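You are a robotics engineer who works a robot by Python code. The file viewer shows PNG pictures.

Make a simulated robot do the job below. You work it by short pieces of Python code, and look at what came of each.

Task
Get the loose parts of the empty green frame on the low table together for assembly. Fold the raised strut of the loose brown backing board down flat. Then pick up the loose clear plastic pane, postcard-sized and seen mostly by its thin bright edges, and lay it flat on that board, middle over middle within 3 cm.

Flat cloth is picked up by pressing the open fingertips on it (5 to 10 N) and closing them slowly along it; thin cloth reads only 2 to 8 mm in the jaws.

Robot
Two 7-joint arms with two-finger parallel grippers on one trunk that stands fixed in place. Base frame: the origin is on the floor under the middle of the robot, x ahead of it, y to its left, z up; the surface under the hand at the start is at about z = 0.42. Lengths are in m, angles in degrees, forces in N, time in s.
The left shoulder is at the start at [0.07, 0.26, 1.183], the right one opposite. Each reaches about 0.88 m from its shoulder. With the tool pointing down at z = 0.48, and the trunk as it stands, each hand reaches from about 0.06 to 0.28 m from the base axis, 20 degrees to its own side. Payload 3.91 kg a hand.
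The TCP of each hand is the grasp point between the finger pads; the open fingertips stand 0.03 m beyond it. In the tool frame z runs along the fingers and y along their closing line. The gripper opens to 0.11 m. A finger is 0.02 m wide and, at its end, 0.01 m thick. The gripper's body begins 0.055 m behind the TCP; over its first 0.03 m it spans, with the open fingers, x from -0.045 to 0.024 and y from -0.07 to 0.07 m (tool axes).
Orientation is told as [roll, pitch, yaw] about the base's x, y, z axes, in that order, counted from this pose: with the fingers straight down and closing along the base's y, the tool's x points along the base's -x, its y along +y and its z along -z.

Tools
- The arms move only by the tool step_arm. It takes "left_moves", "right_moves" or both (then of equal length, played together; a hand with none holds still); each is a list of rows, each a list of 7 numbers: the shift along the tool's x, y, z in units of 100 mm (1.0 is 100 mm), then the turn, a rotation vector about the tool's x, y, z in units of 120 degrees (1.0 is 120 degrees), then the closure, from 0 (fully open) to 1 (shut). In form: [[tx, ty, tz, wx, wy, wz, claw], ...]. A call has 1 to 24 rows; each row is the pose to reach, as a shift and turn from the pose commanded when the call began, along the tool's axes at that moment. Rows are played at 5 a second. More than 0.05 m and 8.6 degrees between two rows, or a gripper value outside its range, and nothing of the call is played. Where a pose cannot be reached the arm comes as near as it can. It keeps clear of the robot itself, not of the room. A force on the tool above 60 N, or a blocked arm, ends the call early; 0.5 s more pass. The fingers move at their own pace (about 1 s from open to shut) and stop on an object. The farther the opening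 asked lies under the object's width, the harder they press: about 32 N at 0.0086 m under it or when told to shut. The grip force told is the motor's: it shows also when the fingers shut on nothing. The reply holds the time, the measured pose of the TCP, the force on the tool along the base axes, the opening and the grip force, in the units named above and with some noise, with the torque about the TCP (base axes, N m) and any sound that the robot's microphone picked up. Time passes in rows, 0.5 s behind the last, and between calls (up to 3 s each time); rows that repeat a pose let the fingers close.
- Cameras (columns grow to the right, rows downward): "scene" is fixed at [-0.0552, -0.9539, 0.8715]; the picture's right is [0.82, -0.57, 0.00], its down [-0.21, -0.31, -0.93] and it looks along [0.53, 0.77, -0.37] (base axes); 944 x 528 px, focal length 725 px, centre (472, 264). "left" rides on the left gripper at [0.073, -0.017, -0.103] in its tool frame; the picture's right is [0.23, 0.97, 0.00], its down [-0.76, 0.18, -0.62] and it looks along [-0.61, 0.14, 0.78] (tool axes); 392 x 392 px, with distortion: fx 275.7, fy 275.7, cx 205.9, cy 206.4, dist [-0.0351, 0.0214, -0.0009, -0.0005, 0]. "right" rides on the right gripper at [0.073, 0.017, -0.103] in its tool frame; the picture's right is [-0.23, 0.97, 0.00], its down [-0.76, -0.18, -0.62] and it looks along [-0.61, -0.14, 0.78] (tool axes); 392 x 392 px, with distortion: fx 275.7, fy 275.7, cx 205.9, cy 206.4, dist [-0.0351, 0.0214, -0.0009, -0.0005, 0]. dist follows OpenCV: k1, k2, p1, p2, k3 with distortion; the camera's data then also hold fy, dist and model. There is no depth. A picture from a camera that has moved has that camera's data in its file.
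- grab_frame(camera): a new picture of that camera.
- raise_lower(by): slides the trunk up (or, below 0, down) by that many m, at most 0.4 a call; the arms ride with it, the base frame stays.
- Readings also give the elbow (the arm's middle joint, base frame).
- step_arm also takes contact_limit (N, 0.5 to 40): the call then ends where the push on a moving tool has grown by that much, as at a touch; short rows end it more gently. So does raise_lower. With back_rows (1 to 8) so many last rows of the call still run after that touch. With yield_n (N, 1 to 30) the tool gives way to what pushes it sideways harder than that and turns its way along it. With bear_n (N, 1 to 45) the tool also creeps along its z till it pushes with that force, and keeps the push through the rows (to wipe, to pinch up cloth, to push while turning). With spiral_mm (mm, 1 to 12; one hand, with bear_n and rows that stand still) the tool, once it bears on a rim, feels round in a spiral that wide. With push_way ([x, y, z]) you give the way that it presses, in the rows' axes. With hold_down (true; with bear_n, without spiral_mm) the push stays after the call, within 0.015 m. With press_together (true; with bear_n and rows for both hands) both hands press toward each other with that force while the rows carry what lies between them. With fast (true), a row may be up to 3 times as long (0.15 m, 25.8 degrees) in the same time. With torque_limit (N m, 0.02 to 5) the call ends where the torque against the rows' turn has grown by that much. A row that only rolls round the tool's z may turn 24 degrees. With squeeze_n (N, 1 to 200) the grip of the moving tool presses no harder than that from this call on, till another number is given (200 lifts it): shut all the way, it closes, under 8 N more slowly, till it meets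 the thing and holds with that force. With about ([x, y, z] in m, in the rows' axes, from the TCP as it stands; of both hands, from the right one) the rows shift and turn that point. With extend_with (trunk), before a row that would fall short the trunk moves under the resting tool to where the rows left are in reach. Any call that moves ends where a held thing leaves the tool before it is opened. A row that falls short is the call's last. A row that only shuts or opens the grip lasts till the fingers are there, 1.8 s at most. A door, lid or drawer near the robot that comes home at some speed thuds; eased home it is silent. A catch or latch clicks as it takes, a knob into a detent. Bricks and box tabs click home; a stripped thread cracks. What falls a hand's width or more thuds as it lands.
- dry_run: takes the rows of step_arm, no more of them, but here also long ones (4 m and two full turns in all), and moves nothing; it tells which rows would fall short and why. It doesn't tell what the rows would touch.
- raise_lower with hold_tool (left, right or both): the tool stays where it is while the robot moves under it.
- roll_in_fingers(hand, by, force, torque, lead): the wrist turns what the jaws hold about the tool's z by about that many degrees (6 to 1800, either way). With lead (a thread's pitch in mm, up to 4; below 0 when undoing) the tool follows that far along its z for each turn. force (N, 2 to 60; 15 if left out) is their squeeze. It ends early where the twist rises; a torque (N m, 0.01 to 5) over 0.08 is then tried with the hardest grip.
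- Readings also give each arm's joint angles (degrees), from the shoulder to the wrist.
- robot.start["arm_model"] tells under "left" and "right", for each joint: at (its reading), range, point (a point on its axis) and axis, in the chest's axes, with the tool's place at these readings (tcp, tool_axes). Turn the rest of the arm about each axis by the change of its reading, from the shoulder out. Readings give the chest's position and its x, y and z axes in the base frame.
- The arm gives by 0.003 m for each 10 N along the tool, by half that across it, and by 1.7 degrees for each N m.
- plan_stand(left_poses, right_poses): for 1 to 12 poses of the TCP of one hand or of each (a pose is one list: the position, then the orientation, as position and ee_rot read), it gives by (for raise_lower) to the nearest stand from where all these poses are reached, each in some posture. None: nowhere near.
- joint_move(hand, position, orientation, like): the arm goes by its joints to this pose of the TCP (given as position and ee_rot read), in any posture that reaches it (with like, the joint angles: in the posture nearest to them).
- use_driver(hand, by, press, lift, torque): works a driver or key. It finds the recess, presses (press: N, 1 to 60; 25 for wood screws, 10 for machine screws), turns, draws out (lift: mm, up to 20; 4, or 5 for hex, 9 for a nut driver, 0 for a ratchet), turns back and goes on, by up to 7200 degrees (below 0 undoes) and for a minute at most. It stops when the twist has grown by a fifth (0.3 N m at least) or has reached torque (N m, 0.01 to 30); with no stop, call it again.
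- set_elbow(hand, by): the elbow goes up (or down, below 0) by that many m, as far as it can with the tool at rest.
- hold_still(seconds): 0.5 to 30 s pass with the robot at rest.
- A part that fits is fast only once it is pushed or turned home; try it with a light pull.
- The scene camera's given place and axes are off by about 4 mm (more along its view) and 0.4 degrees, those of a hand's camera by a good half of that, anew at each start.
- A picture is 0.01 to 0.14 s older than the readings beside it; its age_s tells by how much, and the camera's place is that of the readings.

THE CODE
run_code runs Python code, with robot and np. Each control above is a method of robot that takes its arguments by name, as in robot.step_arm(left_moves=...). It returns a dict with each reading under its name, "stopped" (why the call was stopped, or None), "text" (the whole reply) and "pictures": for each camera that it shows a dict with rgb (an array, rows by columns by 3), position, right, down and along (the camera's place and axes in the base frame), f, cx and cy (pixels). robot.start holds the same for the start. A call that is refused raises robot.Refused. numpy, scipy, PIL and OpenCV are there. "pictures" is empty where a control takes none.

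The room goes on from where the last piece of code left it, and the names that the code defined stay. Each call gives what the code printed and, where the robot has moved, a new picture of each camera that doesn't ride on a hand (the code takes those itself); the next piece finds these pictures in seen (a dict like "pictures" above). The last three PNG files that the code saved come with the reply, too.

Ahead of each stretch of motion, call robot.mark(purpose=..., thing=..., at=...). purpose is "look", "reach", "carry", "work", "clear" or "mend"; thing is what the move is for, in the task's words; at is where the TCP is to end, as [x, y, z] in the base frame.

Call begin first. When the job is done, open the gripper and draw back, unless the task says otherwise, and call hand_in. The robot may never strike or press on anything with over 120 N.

Request:
begin()

```text
The code runs in /workdir/runs/start0.
clock: 0.0
left_position: [0.3103, -0.0618, 0.6847]
left_ee_rot: [0.0, -0.1, 0.0]
left_ft_force: [-1.1, -0.3, -0.2]
left_wrist_torque: [0.02, -0.01, -0.03]
left_width: 0.11
left_grasp_force: 0.1
left_joint angles: [7.1, -7.2, -55.4, 96.8, 6.2, -106.8, 49.8]
left_elbow: [0.1321, 0.187, 0.8141]
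right_position: [0.2094, -0.3267, 0.6616]
right_ee_rot: [0.0, -0.1, 0.0]
right_ft_force: [-0.4, -0.4, 0.0]
right_wrist_torque: [-0.03, -0.01, 0.02]
right_width: 0.11
right_grasp_force: 0.1
right_joint angles: [6.4, 52.6, -49.1, 126.2, -83.6, -52.8, 142.2]
right_elbow: [0.117, -0.5466, 0.9404]
trunk travel left (down, up): [-0.693, 0.247]
chest position: [0.0005, -0.0004, 1.1832]
chest axes: [[1.0, 0.0, -0.0001], [0.0, 1.0, 0.0002], [0.0001, -0.0002, 1.0]]
at 0 s; pictures: scene
```

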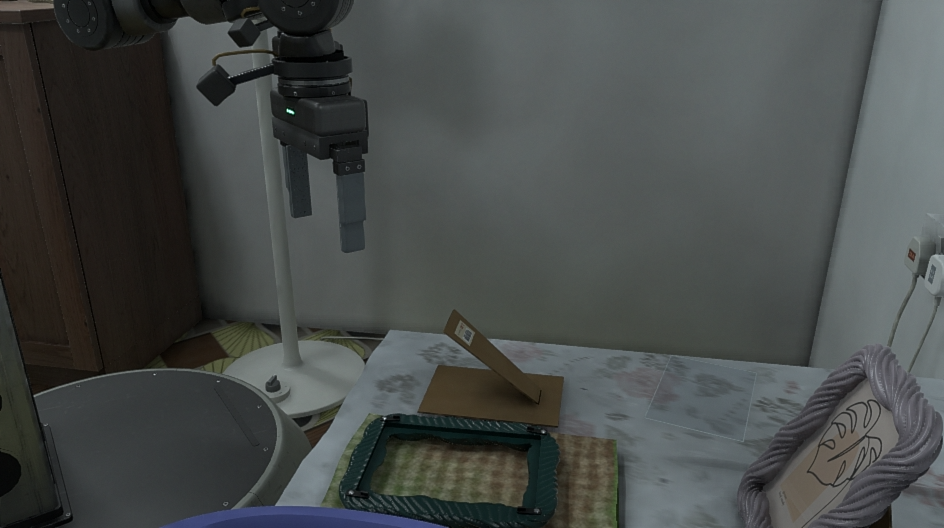

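```python
from PIL import Image
import cv2
print(robot.start.keys())
print(robot.start['arm_model'])
P={}
for c in ['scene','left','right']:
    r=robot.grab_frame(camera=c)
    p=r['pictures'][c]
    P[c]=p
    print(c,{k:v for k,v in p.items() if k!='rgb'})
    im=Image.fromarray(p['rgb'])
    if c!='scene': im=im.resize((784,784),Image.LANCZOS)
    else: im=im.crop((380,280,800,528)).resize((1680,992),Image.LANCZOS)
    im.save(c+'0.png')
```

```text
dict_keys(['stopped', 'text', 'clock', 'left_position', 'left_ee_rot', 'left_ft_force', 'left_wrist_torque', 'left_width', 'left_grasp_force', 'left_joint angles', 'left_elbow', 'right_position', 'right_ee_rot', 'right_ft_force', 'right_wrist_torque', 'right_width', 'right_grasp_force', 'right_joint angles', 'right_elbow', 'trunk travel left (down, up)', 'chest position', 'chest axes', 'pictures', 'arm_model'])
{'left': {'at': [7.08, -7.17, -55.43, 96.79, 6.21, -106.78, 49.78], 'range': [[-66.0, 170.0], [-23.0, 147.0], [-147.0, 147.0], [2.0, 144.0], [-84.0, 84.0], [-115.0, 115.0], [-172.0, 172.0]], 'point': [[0.0699, 0.188, 0.0], [0.0699, 0.2604, 0.0], [0.0838, 0.2462, -0.1117], [0.1333, 0.1878, -0.3672], [0.2625, -0.0039, -0.3302], [0.3105, -0.0606, -0.3078], [0.3105, -0.0606, -0.3628]], 'axis': [[0.0, -1.0, 0.0002], [0.9924, 0.0, 0.1233], [-0.1223, 0.125, 0.9846], [-0.8259, -0.563, -0.0311], [-0.1866, 0.2207, 0.9573], [-0.7635, -0.6458, 0.0001], [-0.0001, 0.0003, 1.0]], 'slides': [False, False, False, False, False, False, False], 'tcp': [0.3105, -0.0606, -0.4978], 'tool_axes': [[-1.0, 0.0, -0.0001], [0.0, 1.0, -0.0003], [0.0001, -0.0003, -1.0]]}, 'right': {'at': [6.38, 52.65, -49.1, 126.18, -83.65, -52.84, 142.21], 'range': [[-66.0, 170.0], [-23.0, 147.0], [-147.0, 147.0], [2.0, 144.0], [-84.0, 84.0], [-115.0, 115.0],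 [-172.0, 172.0]], 'point': [[0.0699, -0.1875, 0.0001], [0.0699, -0.2599, 0.0001], [0.0776, -0.3501, -0.0683], [0.1177, -0.5465, -0.2442], [0.2577, -0.3632, -0.2846], [0.2089, -0.3254, -0.3315], [0.2089, -0.3255, -0.3865]], 'axis': [[0.0, -1.0, 0.0002], [-0.9938, 0.0, -0.1113], [0.0675, -0.795, -0.6028], [0.6933, -0.3971, 0.6014], [0.478, -0.3711, -0.7961], [0.6127, 0.7903, -0.0005], [0.0008, -0.0013, -1.0]], 'slides': [False, False, False, False, False, False, False], 'tcp': [0.209, -0.3257, -0.5215], 'tool_axes': [[-1.0, -0.0001, -0.0008], [-0.0001, 1.0, -0.0013], [0.0008, -0.0013, -1.0]]}}
scene {'position': array([-0.0552, -0.9539,  0.8715]), 'right': array([ 0.8243, -0.5661,  0.    ]), 'down': array([-0.2109, -0.3071, -0.928 ]), 'along': array([ 0.5254,  0.765 , -0.3725]), 'f': 725.3, 'cx': 472.0, 'cy': 264.0, 'age_s': 0.093}
left {'position': array([ 0.2374, -0.0773,  0.7877]), 'right': array([-0.2279,  0.9736,  0.    ]), 'down': array([0.7608, 0.178 , 0.624 ]), 'along': array([ 0.6076,  0.1423, -0.7814]), 'f': 275.7, 'cx': 205.9, 'cy': 206.4, 'fy': 275.7, 'dist': array([-0.0351,  0.0214, -0.0009, -0.0005,  0.    ]), 'model': 'radial', 'age_s': 0.099}
right {'position': array([ 0.1357, -0.3086,  0.763 ]), 'right': array([2.267e-01, 9.740e-01, 2.000e-04]), 'down': array([ 0.7614, -0.1773,  0.6235]), 'along': array([ 0.6073, -0.1412, -0.7818]), 'f': 275.7, 'cx': 205.9, 'cy': 206.4, 'fy': 275.7, 'dist': array([-0.0351,  0.0214, -0.0009, -0.0005,  0.    ]), 'model': 'radial', 'age_s': 0.102}
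at 0 s; pictures: scene0.png, left0.png, right0.png
```

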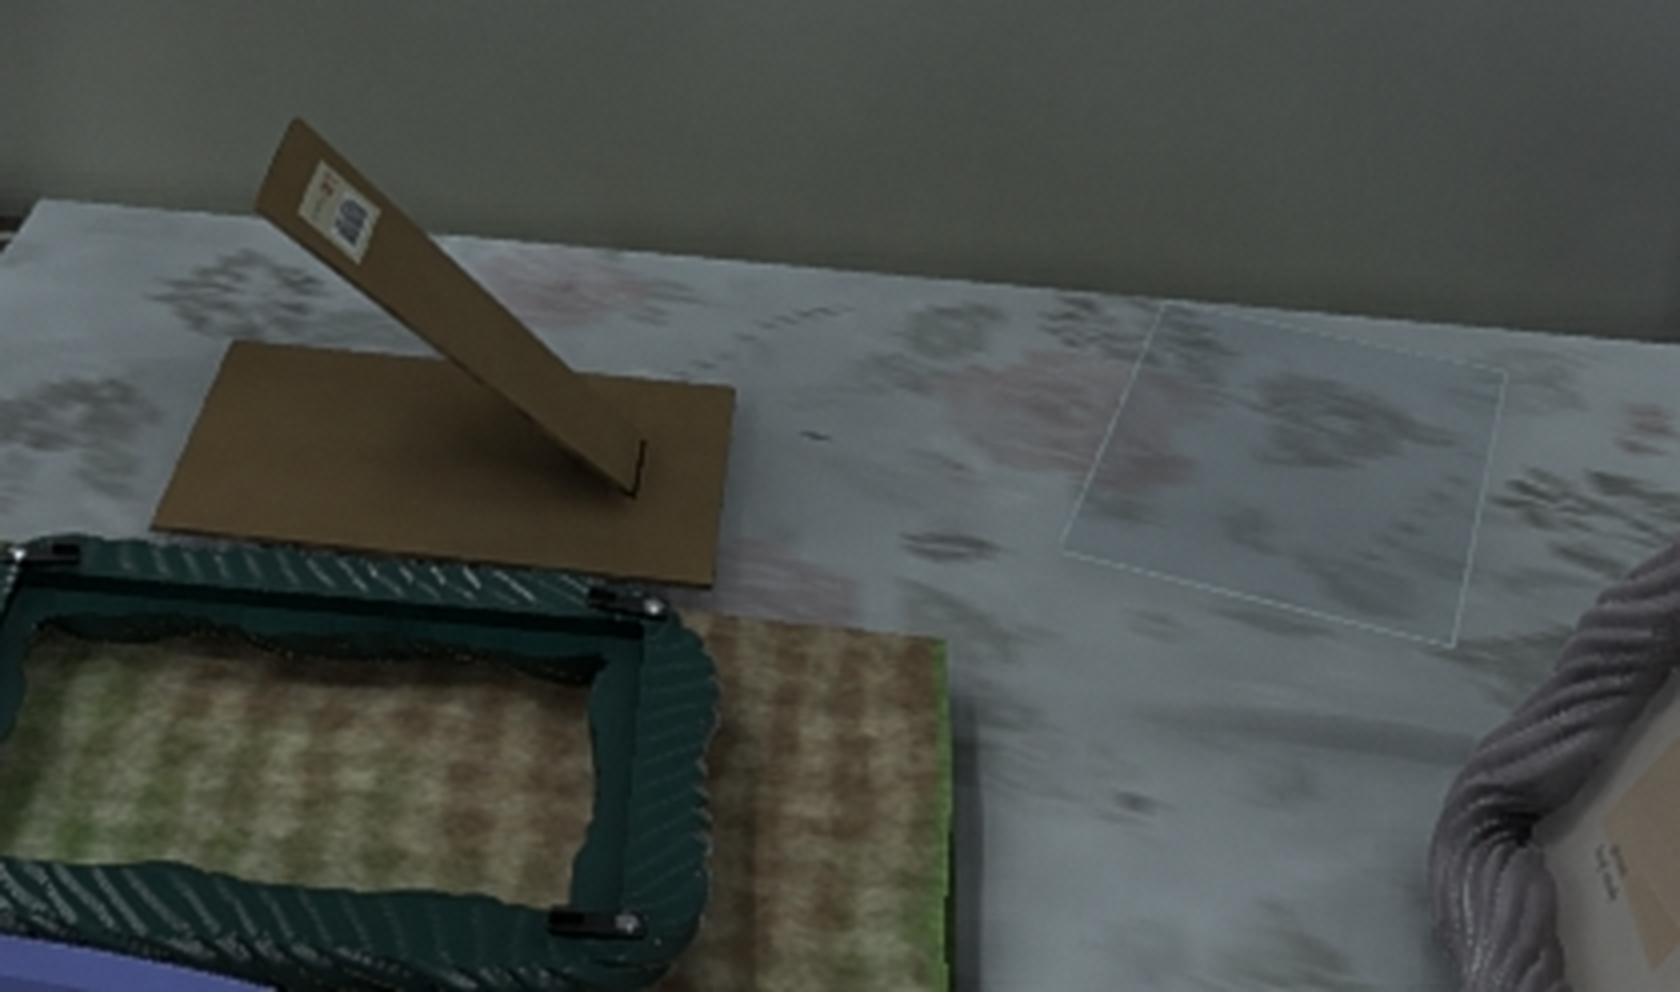

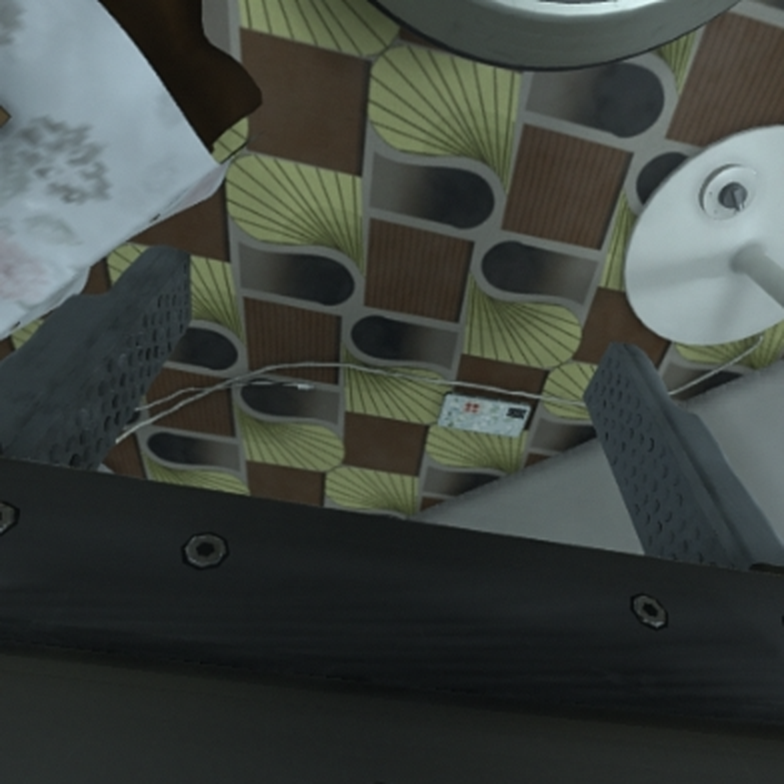

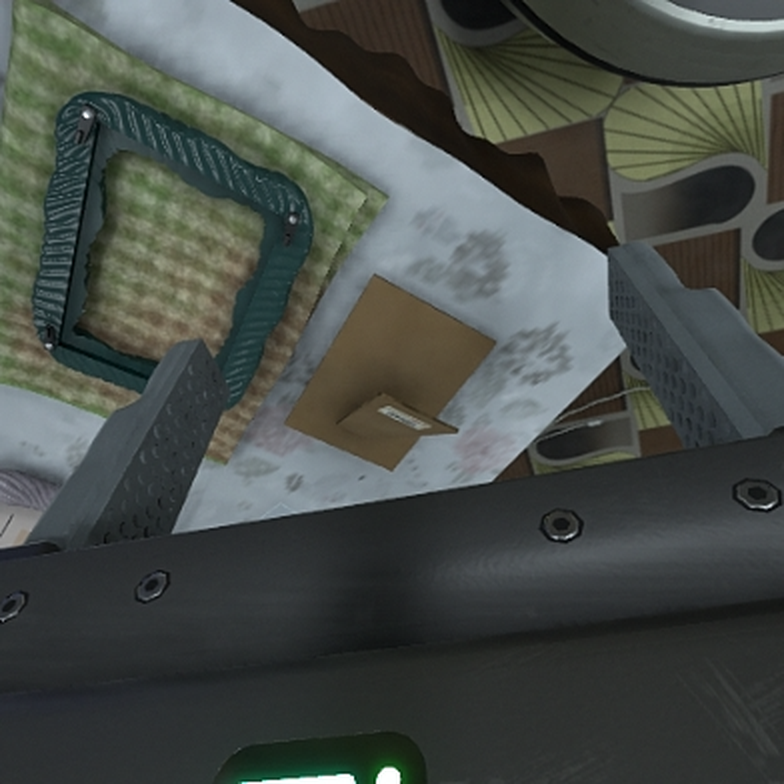

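```python
def ray(p,u,v):
    x=(u-p['cx'])/p['f']; y=(v-p['cy'])/p.get('fy',p['f'])
    if 'dist' in p:
        K=np.array([[p['f'],0,p['cx']],[0,p['fy'],p['cy']],[0,0,1]])
        x,y=cv2.undistortPoints(np.array([[[u,v]]],float),K,np.array(p['dist'],float))[0,0]
    d=x*np.array(p['right'])+y*np.array(p['down'])+np.array(p['along'])
    return np.array(p['position']),d/np.linalg.norm(d)
def onz(p,u,v,z):
    o,d=ray(p,u,v); return o+d*(z-o[2])/d[2]
def tri(*obs):
    A=np.zeros((3,3));b=np.zeros(3);R=[]
    for p,u,v in obs:
        o,d=ray(p,u,v);M=np.eye(3)-np.outer(d,d);A+=M;b+=M@o;R.append((o,M))
    x=np.linalg.solve(A,b)
    return x,[round(float(np.linalg.norm(M@(x-o))),4) for o,M in R]
def proj(p,X):
    X=np.atleast_2d(X)-p['position']
    c=np.stack([X@p['right'],X@p['down'],X@p['along']],1)
    K=np.array([[p['f'],0,p['cx']],[0,p.get('fy',p['f']),p['cy']],[0,0,1]],float)
    return cv2.projectPoints(c,np.zeros(3),np.zeros(3),K,np.array(p.get('dist',np.zeros(5)),float))[0][:,0]
def crop(p,box,s,name,gain=1.0):
    a=p['rgb'] if isinstance(p,dict) else p
    im=Image.fromarray(np.clip(a.astype(float)*gain,0,255).astype(np.uint8)).crop(box)
    im.resize((im.width*s,im.height*s),Image.BICUBIC).save(name)
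def avg(c,n=8):
    L=[robot.grab_frame(camera=c)['pictures'][c] for _ in range(n)]
    p=dict(L[-1]); p['rgb']=np.mean([l['rgb'] for l in L],0); return p
np.set_printoptions(precision=4,suppress=True)
S0=avg('scene');R0=avg('right')
crop(S0,(400,295,580,435),8,'a.png',1.6)
crop(R0,(130,125,260,245),8,'b.png',1.4)
crop(S0,(620,335,780,455),8,'c.png',1.7)
```

```text
at 0 s; pictures: a.png, b.png, c.png
```

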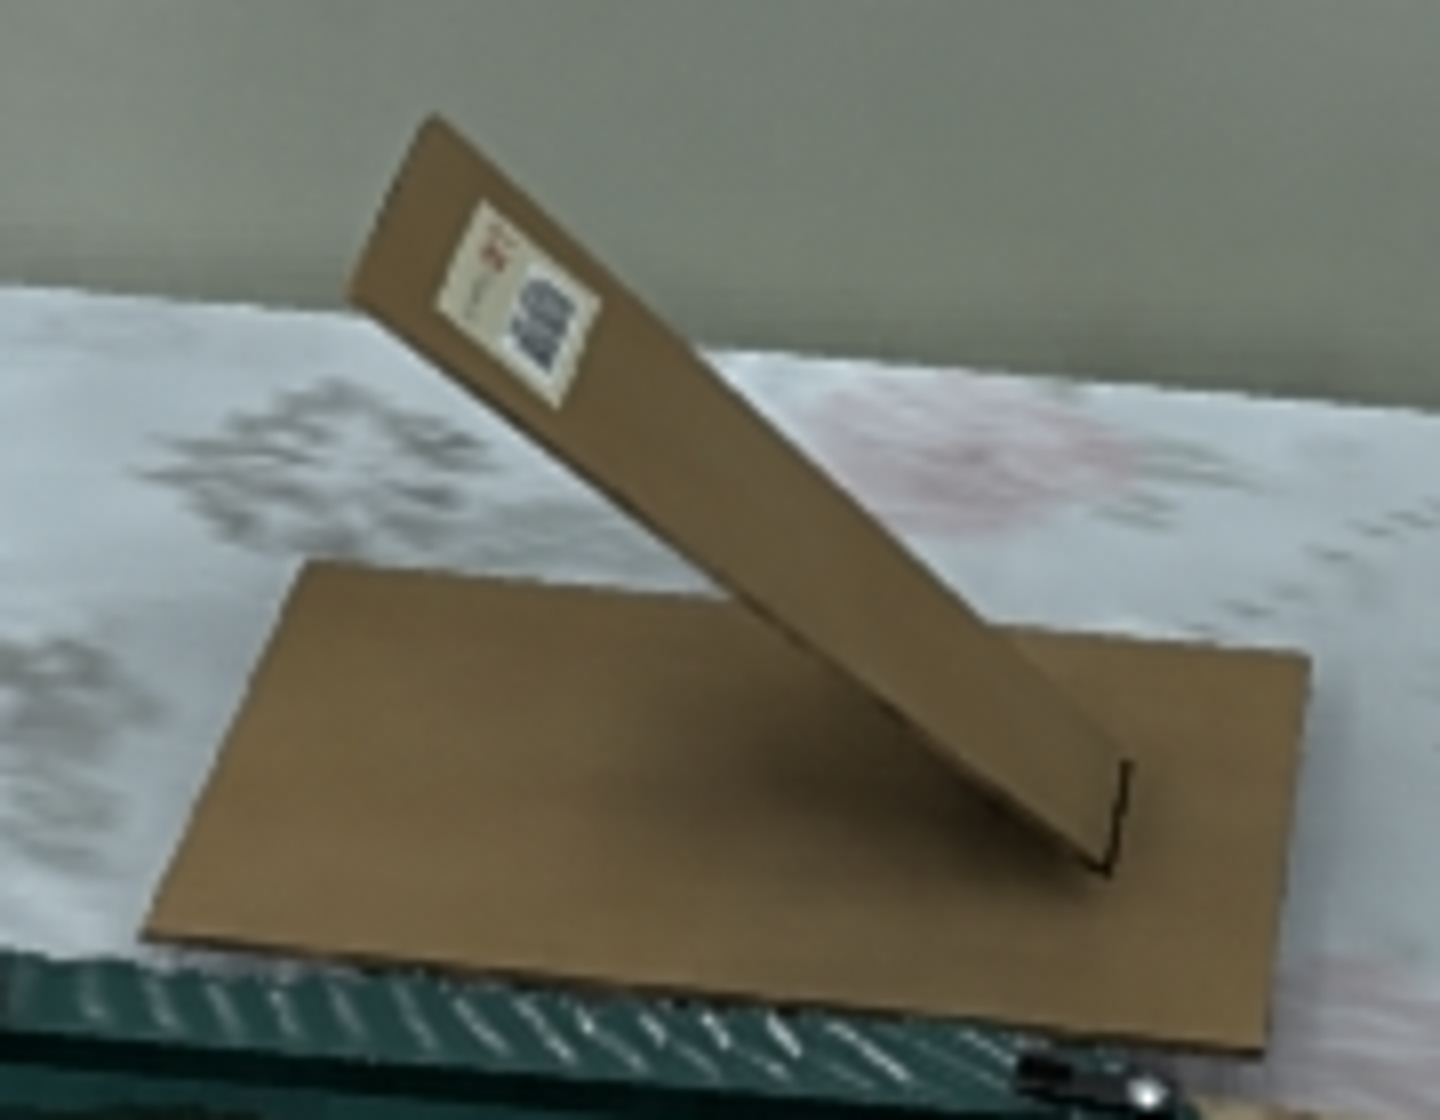

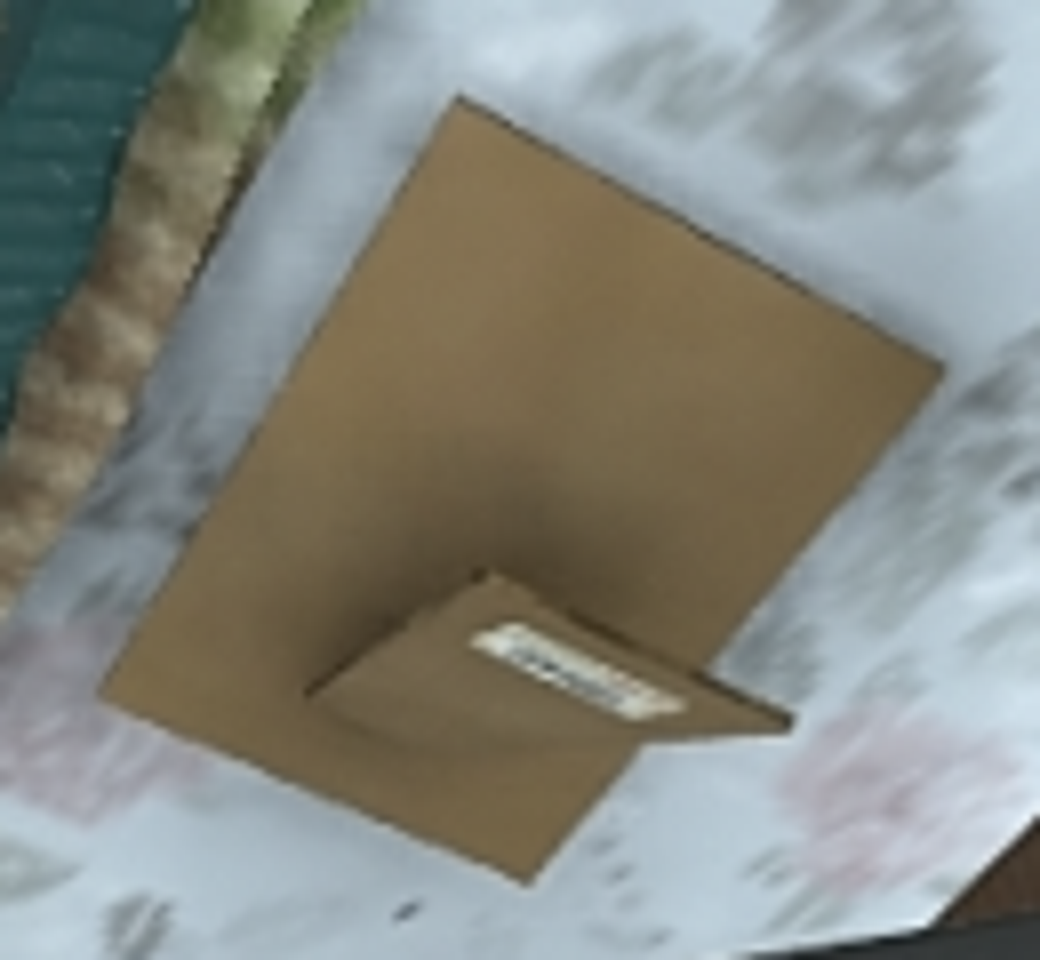

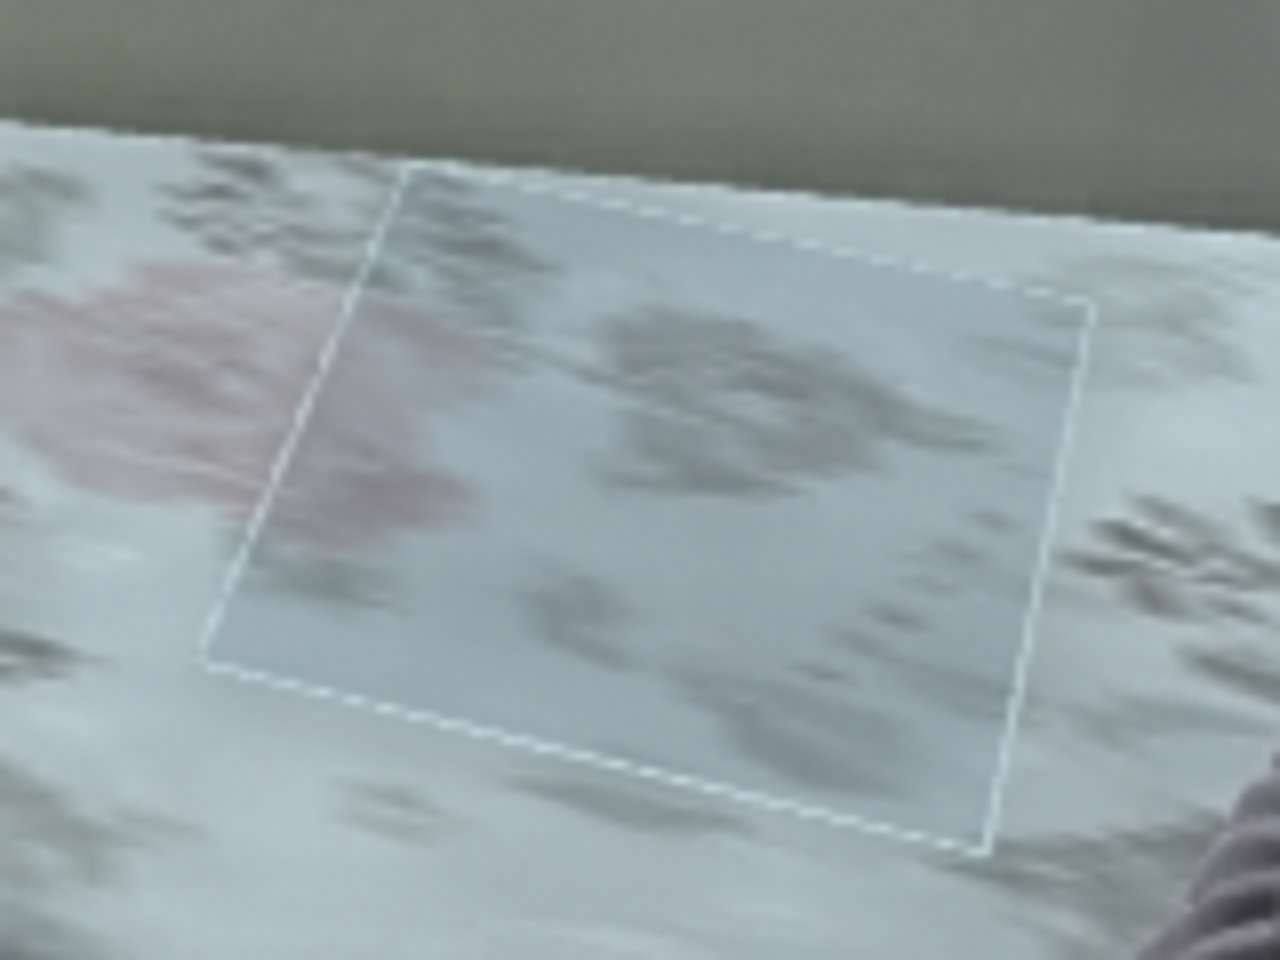

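```python
a=lambda x,y:(S0,400+x/8,295+y/8)
b=lambda x,y:(R0,130+x/8,125+y/8)
c=lambda x,y:(S0,620+x/8,335+y/8)
pts={'NL':(a(140,932),b(459,96)),'FL':(a(306,560),b(946,371)),'FR':(a(1312,657),b(530,888)),'NR':(a(1264,1046),b(97,697)),
'tipN':(a(346,292),b(487,574)),'tipF':(a(436,112),b(794,730)),'hingeN':(a(1105,868),b(310,697))}
T={}
for k,v in pts.items():
    T[k],e=tri(*v);print(k,T[k],e, onz(*v[0],0.423),onz(*v[1],0.423))
print('hingeF',onz(*a(1128,762),T['hingeN'][2]))
for i,j in [('NL','FL'),('FL','FR'),('FR','NR'),('NR','NL'),('tipN','tipF'),('tipN','hingeN')]:
    d=T[j]-T[i];print(i,j,np.linalg.norm(d),np.degrees(np.arctan2(d[1],d[0])))
for z in [0.42,0.425]:
    pc=[onz(*c(*q),z) for q in [(203,660),(410,165),(1094,303),(986,853)]]
    print(np.array(pc),np.mean(pc,0))
    for i in range(4):
        d=pc[(i+1)%4]-pc[i];print(np.linalg.norm(d),np.degrees(np.arctan2(d[1],d[0])))
print('table edge',[onz(S0,*q,0.42) for q in [(390,330),(620,350),(780,364),(277,503),(940,380)]])
print('mat',[onz(S0,*q,0.425) for q in [(617,440),(370,414),(618,525)]])
print('purple frame',onz(S0,745,528,0.42))
crop(R0,(0,200,200,300),6,'b.png',1.4)
crop(S0,(0,0,944,528),2,'a.png',1.6)
```

```text
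NL [ 0.2773 -0.3661  0.4289] [0.0007, 0.0007] [ 0.2809 -0.3585  0.423 ] [ 0.2806 -0.3673  0.423 ]
FL [ 0.3464 -0.2966  0.4308] [0.0003, 0.0003] [ 0.3539 -0.2847  0.423 ] [ 0.351  -0.2963  0.423 ]
FR [ 0.4567 -0.4001  0.4272] [0.0007, 0.0007] [ 0.4625 -0.3944  0.423 ] [ 0.4597 -0.401   0.423 ]
NR [ 0.3862 -0.471   0.4266] [0.0007, 0.0007] [ 0.3907 -0.4667  0.423 ] [ 0.3881 -0.4725  0.423 ]
tipN [ 0.3107 -0.3665  0.5161] [0.0004, 0.0004] [ 0.4072 -0.2122  0.423 ] [ 0.3761 -0.3882  0.423 ]
tipF [ 0.3485 -0.3298  0.5175] [0.0011, 0.0011] [ 0.4583 -0.1618  0.423 ] [ 0.4284 -0.3377  0.423 ]
hingeN [ 0.3938 -0.4288  0.429 ] [0.0005, 0.0005] [ 0.4006 -0.4213  0.423 ] [ 0.3977 -0.4307  0.423 ]
hingeF [ 0.4147 -0.409   0.429 ]
NL FL 0.09798371646221563 45.14905943122934
FL FR 0.15126531126354503 -43.18564659417034
FR NR 0.09995805956232706 -134.80942708534013
NR NL 0.15126627256448988 136.05937224207267
tipN tipF 0.052654063273201726 44.16383869732563
tipN hingeN 0.1355176270874588 -36.866676288789286
[[ 0.4827 -0.5057  0.42  ]
 [ 0.6134 -0.4278  0.42  ]
 [ 0.6659 -0.5158  0.42  ]
 [ 0.5335 -0.594   0.42  ]] [ 0.5739 -0.5108  0.42  ]
0.1521591860527661 30.83019872459297
0.10245482211085274 -59.198002589113365
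0.15374737795661242 -149.41042366001884
0.10182229014134374 119.90886398258375
[[ 0.4768 -0.5107  0.425 ]
 [ 0.606  -0.4336  0.425 ]
 [ 0.6579 -0.5206  0.425 ]
 [ 0.527  -0.598   0.425 ]] [ 0.5669 -0.5157  0.425 ]
0.1504741452326911 30.83019872459298
0.10132021721482996 -59.1980025891134
0.1520447491863287 -149.41042366001884
0.10069469002903639 119.90886398258372
table edge [array([ 0.3529, -0.1624,  0.42  ]), array([ 0.5704, -0.3803,  0.42  ]), array([ 0.7084, -0.5188,  0.42  ]), array([ 0.1008, -0.4107,  0.42  ]), array([ 0.8319, -0.65  ,  0.42  ])]
mat [array([ 0.4222, -0.5226,  0.425 ]), array([ 0.2342, -0.336 ,  0.425 ]), array([ 0.3338, -0.6123,  0.425 ])]
purple frame [ 0.4272 -0.6741  0.42  ]
at 0 s; pictures: b.png, a.png
```

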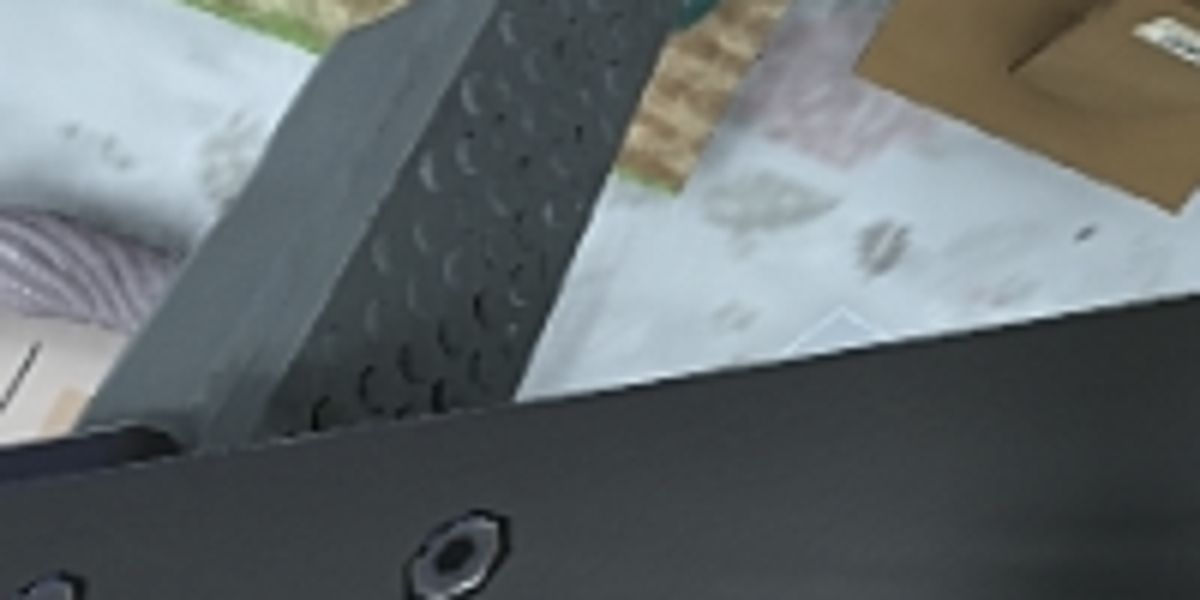

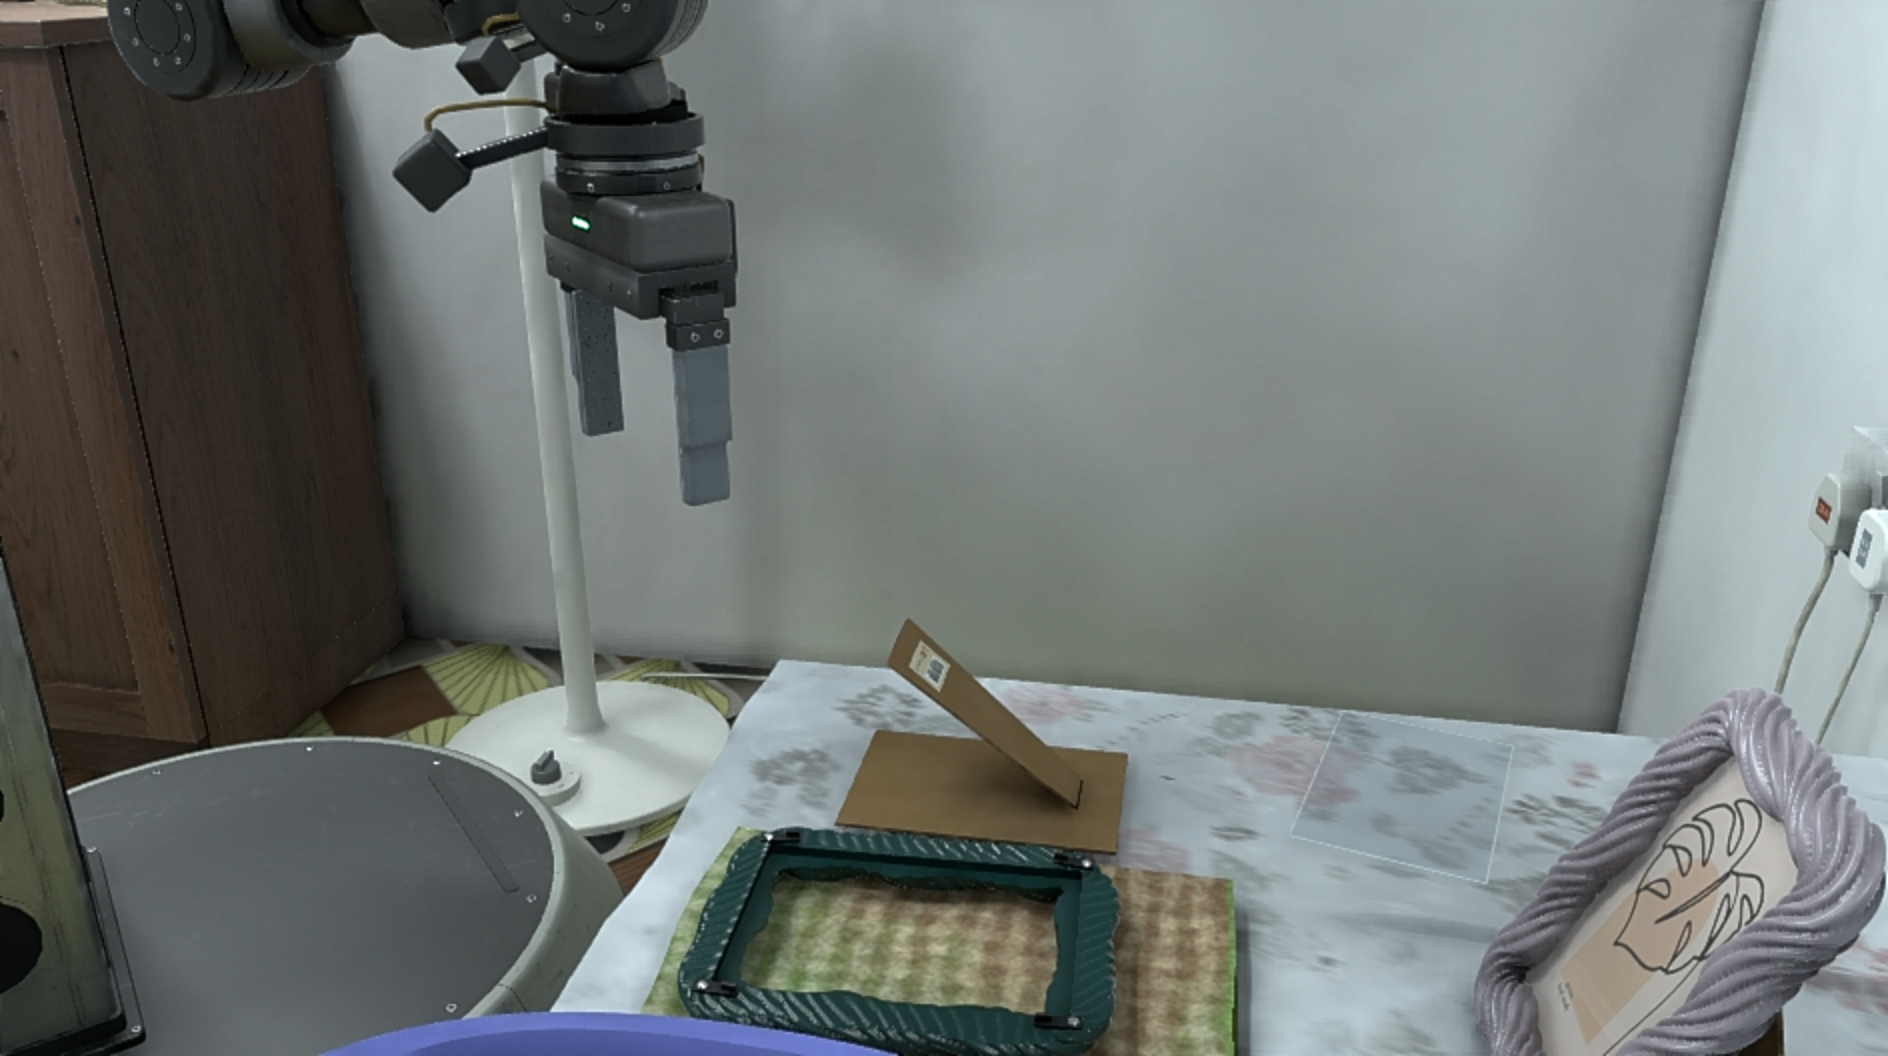

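```python
print(tri(c(203,660),(R0,843/6,200+310/6)))
for poses in ([[0.35,-0.367,0.54,0,0,46],[0.338,-0.355,0.458,0,0,46]],
              [[0.35,-0.367,0.54,0,0,-44],[0.338,-0.355,0.458,0,0,-44]],
              [[0.567,-0.516,0.45,0,0,31]],
              [[0.35,-0.367,0.54,0,0,46],[0.338,-0.355,0.458,0,0,46],[0.567,-0.516,0.45,0,0,31],[0.567,-0.516,0.55,0,0,31],[0.367,-0.383,0.455,0,0,-44]]):
    r=robot.plan_stand(right_poses=poses);print(r['text'])
```

```text
(array([ 0.4766, -0.5101,  0.4236]), [0.0012, 0.0012])
by: -0.1
by: -0.1
by: -0.5
by: -0.5
at 0 s; pictures: scene
```

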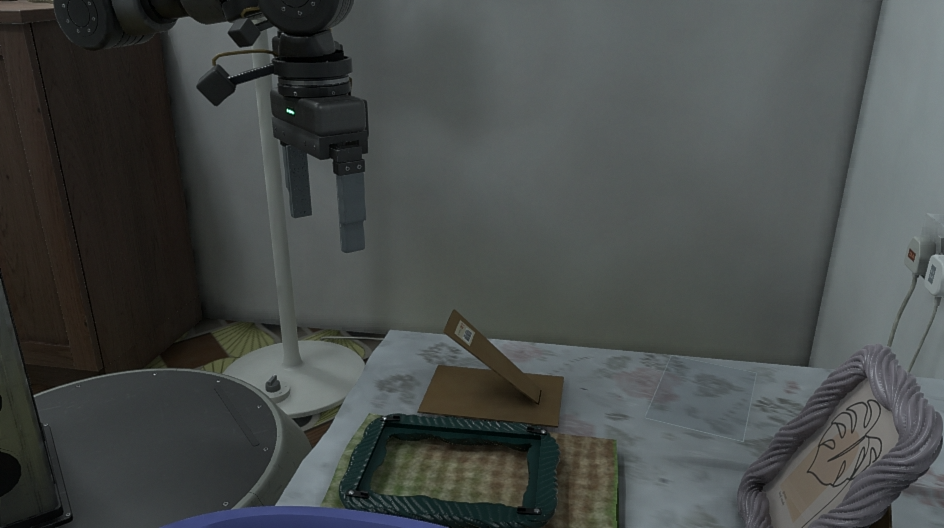

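```python
from scipy.spatial.transform import Rotation as Rot
from scipy.optimize import least_squares
AM=robot.start['arm_model']
R00=np.diag([-1.,1,-1])
def Rtool(rpy): return Rot.from_euler('xyz',rpy,degrees=True).as_matrix()@R00
def fk(h,q,cz):
    m=AM[h];R=np.eye(3);t=np.zeros(3);pts=[]
    for i in range(7):
        p=np.array(m['point'][i]);ax=np.array(m['axis'][i]);ax/=np.linalg.norm(ax)
        pts.append(R@p+t+[0,0,cz])
        Ri=Rot.from_rotvec(ax*np.radians(q[i]-m['at'][i])).as_matrix()
        t=R@(p-Ri@p)+t;R=R@Ri
    return R@np.array(m['tcp'])+t+[0,0,cz],R@np.array(m['tool_axes']).T,np.array(pts)
def ik(h,pos,rpy,cz,q0,w=1e-4):
    m=AM[h];rg=np.array(m['range']);Rt=Rtool(rpy);q0=np.clip(q0,rg[:,0]+1,rg[:,1]-1)
    def f(q):
        p,R,_=fk(h,q,cz);return np.r_[(p-pos)*10,Rot.from_matrix(R@Rt.T).as_rotvec()*3,w*(q-q0)]
    s=least_squares(f,q0,bounds=(rg[:,0],rg[:,1]))
    return s.x,np.linalg.norm(s.fun[:3])/10,np.degrees(np.linalg.norm(s.fun[3:6])/3)
for by in [-0.25,-0.3,-0.35,-0.4,-0.45,-0.5]:
    cz=1.183+by;print('by',by)
    q=np.array(AM['right']['at'])
    for pos,rpy in [([0.209,-0.327,0.66],[0,0,0]),([0.35,-0.367,0.55],[0,0,46]),([0.338,-0.355,0.458],[0,0,46]),([0.567,-0.516,0.52],[0,0,31]),([0.567,-0.516,0.452],[0,0,31]),([0.367,-0.383,0.455],[0,0,-44])]:
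        q,e,er=ik('right',np.array(pos),rpy,cz,q);print('  ',q.round(0),round(e,4),round(er,2),fk('right',q,cz)[2][3])
    q,e,er=ik('left',np.array([0.31,-0.062,0.685]),[0,0,0],cz,np.array(AM['left']['at']));print('  L',q.round(0),round(e,4),round(er,2),fk('left',q,cz)[2][3])
```

```text
by -0.25
   [ 118.   56. -147.  144.  -56.   -6.  165.] 0.0814 9.51 [ 0.279  -0.5659  1.0153]
   [ 105.   51. -146.  129.  -48.  -18.  110.] 0.0 0.0 [ 0.3216 -0.5414  0.9721]
   [  88.   46. -145.  119.  -37.  -25.  105.] 0.0 0.0 [ 0.3449 -0.5192  0.8978]
   [  95.   40. -147.   65.  -40.   23.   93.] 0.0 0.0 [ 0.371  -0.4911  0.9323]
   [  84.   37. -145.   55.  -34.   25.   93.] 0.0 0.0 [ 0.3793 -0.4715  0.873 ]
   [ 30.  55. -50. 108. -84. -32. 172.] 0.0061 1.19 [ 0.204  -0.5578  0.7397]
  L [   9.  -12.  -52.  118.   -0. -115.   53.] 0.1019 18.92 [0.1482 0.1553 0.5767]
by -0.3
   [ 133.   57. -147.  144.  -60.   10.  166.] 0.0921 11.22 [ 0.2485 -0.5672  1.0165]
   [ 114.   52. -146.  134.  -53.  -13.  114.] 0.0 0.0 [ 0.3063 -0.5468  0.9602]
   [  96.   48. -146.  126.  -43.  -24.  110.] 0.0 0.0 [ 0.3381 -0.5286  0.8867]
   [ 102.   42. -147.   70.  -45.   24.   92.] 0.0 0.0 [ 0.361  -0.501   0.9187]
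   [  92.   40. -145.   62.  -39.   23.   92.] 0.0 0.0 [ 0.3728 -0.4881  0.8659]
   [ 34.  61. -51. 112. -84. -25. 172.] 0.022 4.39 [ 0.2024 -0.578   0.7238]
  L [  11.  -14.  -52.  121.   -0. -115.   53.] 0.1251 23.49 [0.157  0.1433 0.5325]
by -0.35
   [-20. 147.  -3. 144. -28.  20. 159.] 0.091 10.74 [ 0.2053 -0.4674  1.1207]
   [-47. 147.   5. 138. -26.  -7. 115.] 0.0 0.0 [ 0.3234 -0.4643  1.0282]
   [-66. 147.   9. 133. -22. -20. 114.] 0.0017 0.13 [ 0.3745 -0.4621  0.9353]
   [-65. 147.   6.  78. -23.  32. 108.] 0.0 0.0 [ 0.3711 -0.4647  0.9402]
   [-66. 147.   0.  84. -13.  23. 113.] 0.04 2.8 [ 0.3725 -0.4657  0.934 ]
   [-66. 116.  24. 123. -38. -11. 172.] 0.0437 10.99 [ 0.2412 -0.5956  0.8784]
  L [  13.  -17.  -51.  122.   -0. -115.   53.] 0.1479 27.9 [0.1693 0.1269 0.4918]
by -0.4
   [ -5. 147.   2. 144. -35.  35. 161.] 0.0861 9.34 [ 0.1278 -0.4652  1.0971]
   [-37. 144.   8. 140. -33.   1. 117.] 0.0 0.0 [ 0.2807 -0.4769  1.0124]
   [-57. 145.  10. 137. -28. -15. 117.] 0.0 0.0 [ 0.3483 -0.4735  0.9279]
   [-58. 146.   6.  80. -28.  35. 106.] 0.0 0.0 [ 0.356  -0.4661  0.9237]
   [-66. 147.   5.  79. -20.  30. 110.] 0.0058 0.54 [ 0.3735 -0.4639  0.8846]
   [-66. 110.  39. 123. -55.  -4. 172.] 0.0501 11.35 [ 0.2128 -0.6096  0.8206]
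  L [  16.  -21.  -50.  121.   -0. -115.   53.] 0.1703 32.07 [0.1856 0.1051 0.4565]
by -0.45
   [  7. 147.   8. 144. -41.  47. 164.] 0.0717 6.85 [ 0.0591 -0.4624  1.054 ]
   [-27. 143.  11. 141. -39.  10. 118.] 0.0 0.0 [ 0.2365 -0.4855  0.9889]
   [-47. 142.  12. 141. -35.  -8. 119.] 0.0 0.0 [ 0.3133 -0.4849  0.918 ]
   [-52. 147.   6.  81. -33.  39. 104.] 0.0 0.0 [ 0.3409 -0.4641  0.9033]
   [-61. 145.   9.  79. -29.  33. 105.] 0.0 0.0 [ 0.3592 -0.4709  0.8591]
   [-66. 107.  53. 122. -69.   4. 172.] 0.0582 11.84 [ 0.2011 -0.614   0.7713]
  L [  22.  -23.  -51.  120.    4. -115.   53.] 0.1916 36.07 [0.2154 0.0903 0.4264]
by -0.5
   [ 17. 147.  14. 144. -45.  57. 167.] 0.0477 3.96 [ 0.0062 -0.4595  0.9996]
   [-19. 142.  13. 140. -43.  21. 118.] 0.0 0.0 [ 0.1948 -0.4875  0.9601]
   [-37. 141.  14. 143. -39.   0. 121.] 0.0 0.0 [ 0.2735 -0.4911  0.9049]
   [-48. 147.   8.  79. -40.  43. 100.] 0.0 0.0 [ 0.3263 -0.4623  0.8765]
   [-55. 145.  10.  80. -36.  36. 101.] 0.0 0.0 [ 0.3433 -0.4735  0.8372]
   [-66. 108.  66. 121. -82.  12. 172.] 0.0642 12.03 [ 0.2037 -0.6121  0.7291]
  L [  30.  -23.  -54.  119.   13. -115.   51.] 0.209 40.46 [0.2559 0.0895 0.3996]
at 0 s; pictures: none, as the robot has not moved
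```

```python
def ikfix(h,pos,rpy,cz,q0,j,val):
    m=AM[h];rg=np.array(m['range']);Rt=Rtool(rpy);q0=np.clip(q0,rg[:,0]+1,rg[:,1]-1)
    def f(q):
        p,R,_=fk(h,q,cz);return np.r_[(p-pos)*10,Rot.from_matrix(R@Rt.T).as_rotvec()*3,0.1*(q[j]-val)]
    s=least_squares(f,q0,bounds=(rg[:,0],rg[:,1]),max_nfev=60)
    return s.x,np.linalg.norm(s.fun[:3])/10,np.degrees(np.linalg.norm(s.fun[3:6])/3)
for by in [-0.15,-0.2,-0.25]:
  cz=1.183+by
  for pos,rpy in [([0.567,-0.516,0.452],[0,0,31]),([0.367,-0.383,0.455],[0,0,-44])]:
    print('by',by,pos)
    q=np.array(AM['right']['at'])
    for v in [-30,-50,-70,-90,-110]:
        q,e,er=ikfix('right',np.array(pos),rpy,cz,q,2,v);print('  ',q.round(0),round(e,4),round(er,2),fk('right',q,cz)[2][3])
def rows_from(p0,R0_,L):
    out=[]
    for p,R,cl in L:
        out.append(list(R0_.T@(np.array(p)-p0)*10)+list(np.degrees(Rot.from_matrix(R0_.T@R).as_rotvec())/120)+[float(cl)])
    return [[float(x) for x in r] for r in out]
p0=np.array(robot.start['right_position']);Rr=Rtool([0,0,0])
r=robot.dry_run(right_moves=rows_from(p0,Rr,[([0.35,-0.367,0.56],Rtool([0,0,46]),1),([0.338,-0.355,0.458],Rtool([0,0,46]),1),([0.567,-0.516,0.52],Rtool([0,0,31]),0),([0.567,-0.516,0.452],Rtool([0,0,31]),0)]));print(r['text'])
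for dz in [0.15,0.2,0.25,0.3]:
    r=robot.dry_run(right_moves=rows_from(p0,Rr,[([0.35,-0.367,0.56+dz],Rtool([0,0,46]),1),([0.338,-0.355,0.458+dz],Rtool([0,0,46]),1),([0.567,-0.516,0.52+dz],Rtool([0,0,31]),0),([0.567,-0.516,0.452+dz],Rtool([0,0,31]),0),([0.367,-0.383,0.455+dz],Rtool([0,0,-44]),0)]));print(dz,r['text'])
```

```text
by -0.15 [0.567, -0.516, 0.452]
   [ 53.  27. -30.   3. -49. -35.   3.] 0.0126 1.81 [ 0.3613 -0.4169  0.8473]
   [ 54.  27. -50.   6. -56. -21.  19.] 0.0167 2.43 [ 0.3623 -0.4133  0.8459]
   [ 55.  28. -70.  10. -58.  -7.  34.] 0.0178 2.57 [ 0.363  -0.4104  0.8445]
   [ 57.  27. -90.  13. -56.   8.  47.] 0.0162 2.32 [ 0.3645 -0.4063  0.8437]
   [  59.   26. -110.   14.  -50.   22.   61.] 0.0122 1.71 [ 0.366  -0.3999  0.8412]
by -0.15 [0.367, -0.383, 0.455]
   [ 13.  42. -30.  89. -78. -46. 147.] 0.0 0.0 [ 0.161  -0.501   0.7544]
   [ 22.  48. -50.  91. -69. -38. 153.] 0.0 0.0 [ 0.1883 -0.5268  0.7905]
   [ 33.  52. -70.  92. -61. -33. 160.] 0.0 0.0 [ 0.2177 -0.5394  0.8231]
   [ 45.  53. -90.  94. -53. -28. 165.] 0.0 0.0 [ 0.2483 -0.5424  0.8528]
   [  57.   51. -110.   95.  -44.  -24.  171.] 0.0 0.0 [ 0.2811 -0.5363  0.8812]
by -0.2 [0.567, -0.516, 0.452]
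   [ 54.  31. -30.  13. -61. -40.  13.] 0.0 0.0 [ 0.3547 -0.4401  0.8084]
   [ 59.  28. -50.   5. -62. -24.  20.] 0.0021 0.33 [ 0.3751 -0.4196  0.8235]
   [ 60.  29. -70.   9. -65.  -8.  33.] 0.0032 0.5 [ 0.3753 -0.4169  0.8212]
   [ 62.  28. -90.  13. -63.   7.  45.] 0.0017 0.26 [ 0.3767 -0.4132  0.8205]
   [  65.   32. -110.   27.  -55.   18.   63.] 0.0 0.0 [ 0.371  -0.4365  0.8339]
by -0.2 [0.367, -0.383, 0.455]
   [ 14.  47. -30.  99. -84. -43. 157.] 0.0076 2.0 [ 0.1622 -0.5239  0.7264]
   [ 26.  52. -50. 100. -78. -37. 165.] 0.0 0.0 [ 0.1973 -0.542   0.7633]
   [ 37.  55. -70. 102. -69. -32. 169.] 0.0 0.0 [ 0.2231 -0.5545  0.7991]
   [ 50.  56. -90. 102. -59. -28. 172.] 0.0013 0.29 [ 0.2491 -0.5583  0.8315]
   [  62.   56. -110.  102.  -48.  -23.  172.] 0.0085 2.24 [ 0.2712 -0.5583  0.8625]
by -0.25 [0.567, -0.516, 0.452]
   [ 52.  36. -30.  29. -75. -43.  30.] 0.0 0.0 [ 0.3363 -0.4696  0.7622]
   [ 57.  38. -50.  30. -75. -28.  39.] 0.0 0.0 [ 0.3444 -0.4719  0.7787]
   [ 62.  39. -70.  33. -72. -13.  48.] 0.0 0.0 [ 0.3499 -0.475   0.7937]
   [ 67.  40. -90.  39. -67.   0.  58.] 0.0 0.0 [ 0.3545 -0.4794  0.8109]
   [  73.   40. -110.   45.  -58.   12.   69.] 0.0 0.0 [ 0.3606 -0.4821  0.832 ]
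by -0.25 [0.367, -0.383, 0.455]
   [ 15.  53. -30. 108. -84. -36. 163.] 0.0187 5.43 [ 0.1556 -0.5542  0.7092]
   [ 30.  55. -50. 108. -84. -32. 172.] 0.006 1.23 [ 0.2028 -0.5579  0.7391]
   [ 42.  59. -70. 108. -73. -28. 172.] 0.0102 2.07 [ 0.2224 -0.5707  0.7774]
   [ 54.  61. -90. 108. -62. -24. 172.] 0.0143 3.21 [ 0.24   -0.5767  0.8115]
   [  67.   61. -110.  109.  -51.  -21.  172.] 0.0184 4.63 [ 0.2573 -0.5776  0.8433]
right hand would fall short: row 3, 4 (row 3: the arm is stretched; short by 0.072 m and 3.0 degrees; the last pose is in reach with the trunk moved by -0.25 m; with extend_with the robot looks for a place from which the rows are in reach)
0.15 every row is in reach
0.2 every row is in reach
0.25 right hand would fall short: row 5 (row 5: joint 5, 7 at its end (1 is at the shoulder); short by 0.007 m and 2.0 degrees; another posture of the arm reaches the last pose; with extend_with the robot looks for a place from which the rows are in reach)
0.3 right hand would fall short: row 5 (row 5: joint 5, 7 at its end (1 is at the shoulder); short by 0.026 m and 8.0 degrees; another posture of the arm reaches the last pose; with extend_with the robot looks for a place from which the rows are in reach)
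at 0 s; pictures: scene
```

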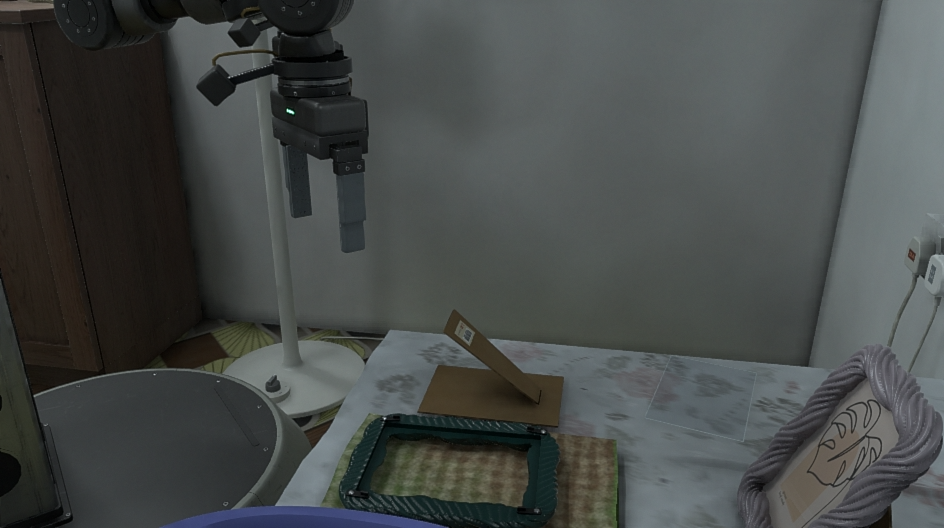

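```python
from math import comb
def bez(C,t):
    n=len(C)-1;return sum(comb(n,i)*t**i*(1-t)**(n-i)*np.array(C[i],float) for i in range(n+1))
ease=lambda s:3*s*s-2*s**3
def show(r):
    print({k:r[k] for k in ['stopped','clock','right_position','right_ee_rot','right_ft_force','right_wrist_torque','right_width','right_grasp_force','right_joint angles','chest position','left_position','left_ft_force'] if k in r})
    print([l for l in r['text'].split('\n') if not l.startswith(('left_','right_','chest','clock','trunk'))])
H=np.array([0.404,-0.419,0.429]);ub=np.array([np.cos(np.radians(136.3)),np.sin(np.radians(136.3)),0]);Z=np.array([0,0,1.])
def arc(th,r=0.105):
    t=np.radians(th);return H+r*(np.cos(t)*ub+np.sin(t)*Z)-0.01*ub+0.03*Z
p0=np.array([0.209,-0.326,0.6617]);Rr=Rtool([0,0,0])
pe=arc(52);print(pe)
C=[p0,p0+[0.09,-0.025,-0.01],pe+[0,0,0.07],pe]
n=12
L=[(bez(C,ease(i/n)),Rtool([0,0,46*ease(i/n)]),min(1,i/7)) for i in range(1,n+1)]
rows=rows_from(p0,Rr,L)
print(robot.dry_run(right_moves=rows)['text'])
robot.mark(purpose='reach',thing='raised strut of the brown backing board',at=[float(x) for x in pe])
r=robot.step_arm(right_moves=rows);show(r)
if not r['stopped']:
    r=robot.raise_lower(by=-0.21,hold_tool='right');show(r)
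R1=avg('right',4);crop(R1,(0,0,392,392),2,'b.png',1.4)
L1=avg('left',2);crop(L1,(0,0,392,392),2,'c.png',1.4)
```

```text
[ 0.3645 -0.3812  0.5417]
every row is in reach
{'stopped': None, 'clock': 3.0, 'right_position': [0.3664, -0.3822, 0.5393], 'right_ee_rot': [0.1, 0.1, 46.0], 'right_ft_force': [-0.2, 0.4, -0.2], 'right_wrist_torque': [0.03, -0.01, 0.0], 'right_width': 0.0, 'right_grasp_force': 23.1, 'right_joint angles': [26.3, 45.6, -66.3, 79.1, -52.1, -32.6, 56.5], 'chest position': [0.0005, -0.0003, 1.1832], 'left_position': [0.3104, -0.0619, 0.6846], 'left_ft_force': [-0.4, 0.6, -0.7]}
["right joints allow a turn about the tool's z of: [300.0, -260.0]"]
{'stopped': None, 'clock': 6.5, 'right_position': [0.3651, -0.3821, 0.5404], 'right_ee_rot': [0.0, 0.1, 46.0], 'right_ft_force': [0.6, -0.3, 0.4], 'right_wrist_torque': [-0.04, -0.03, 0.02], 'right_width': 0.0, 'right_grasp_force': 22.7, 'right_joint angles': [47.5, 59.7, -68.8, 117.2, -84.3, -25.4, 96.3], 'chest position': [-0.0005, 0.0002, 0.9735], 'left_position': [0.3096, -0.0599, 0.4764], 'left_ft_force': [-0.1, 0.0, -0.2]}
[]
at 7 s; pictures: scene, b.png, c.png
```

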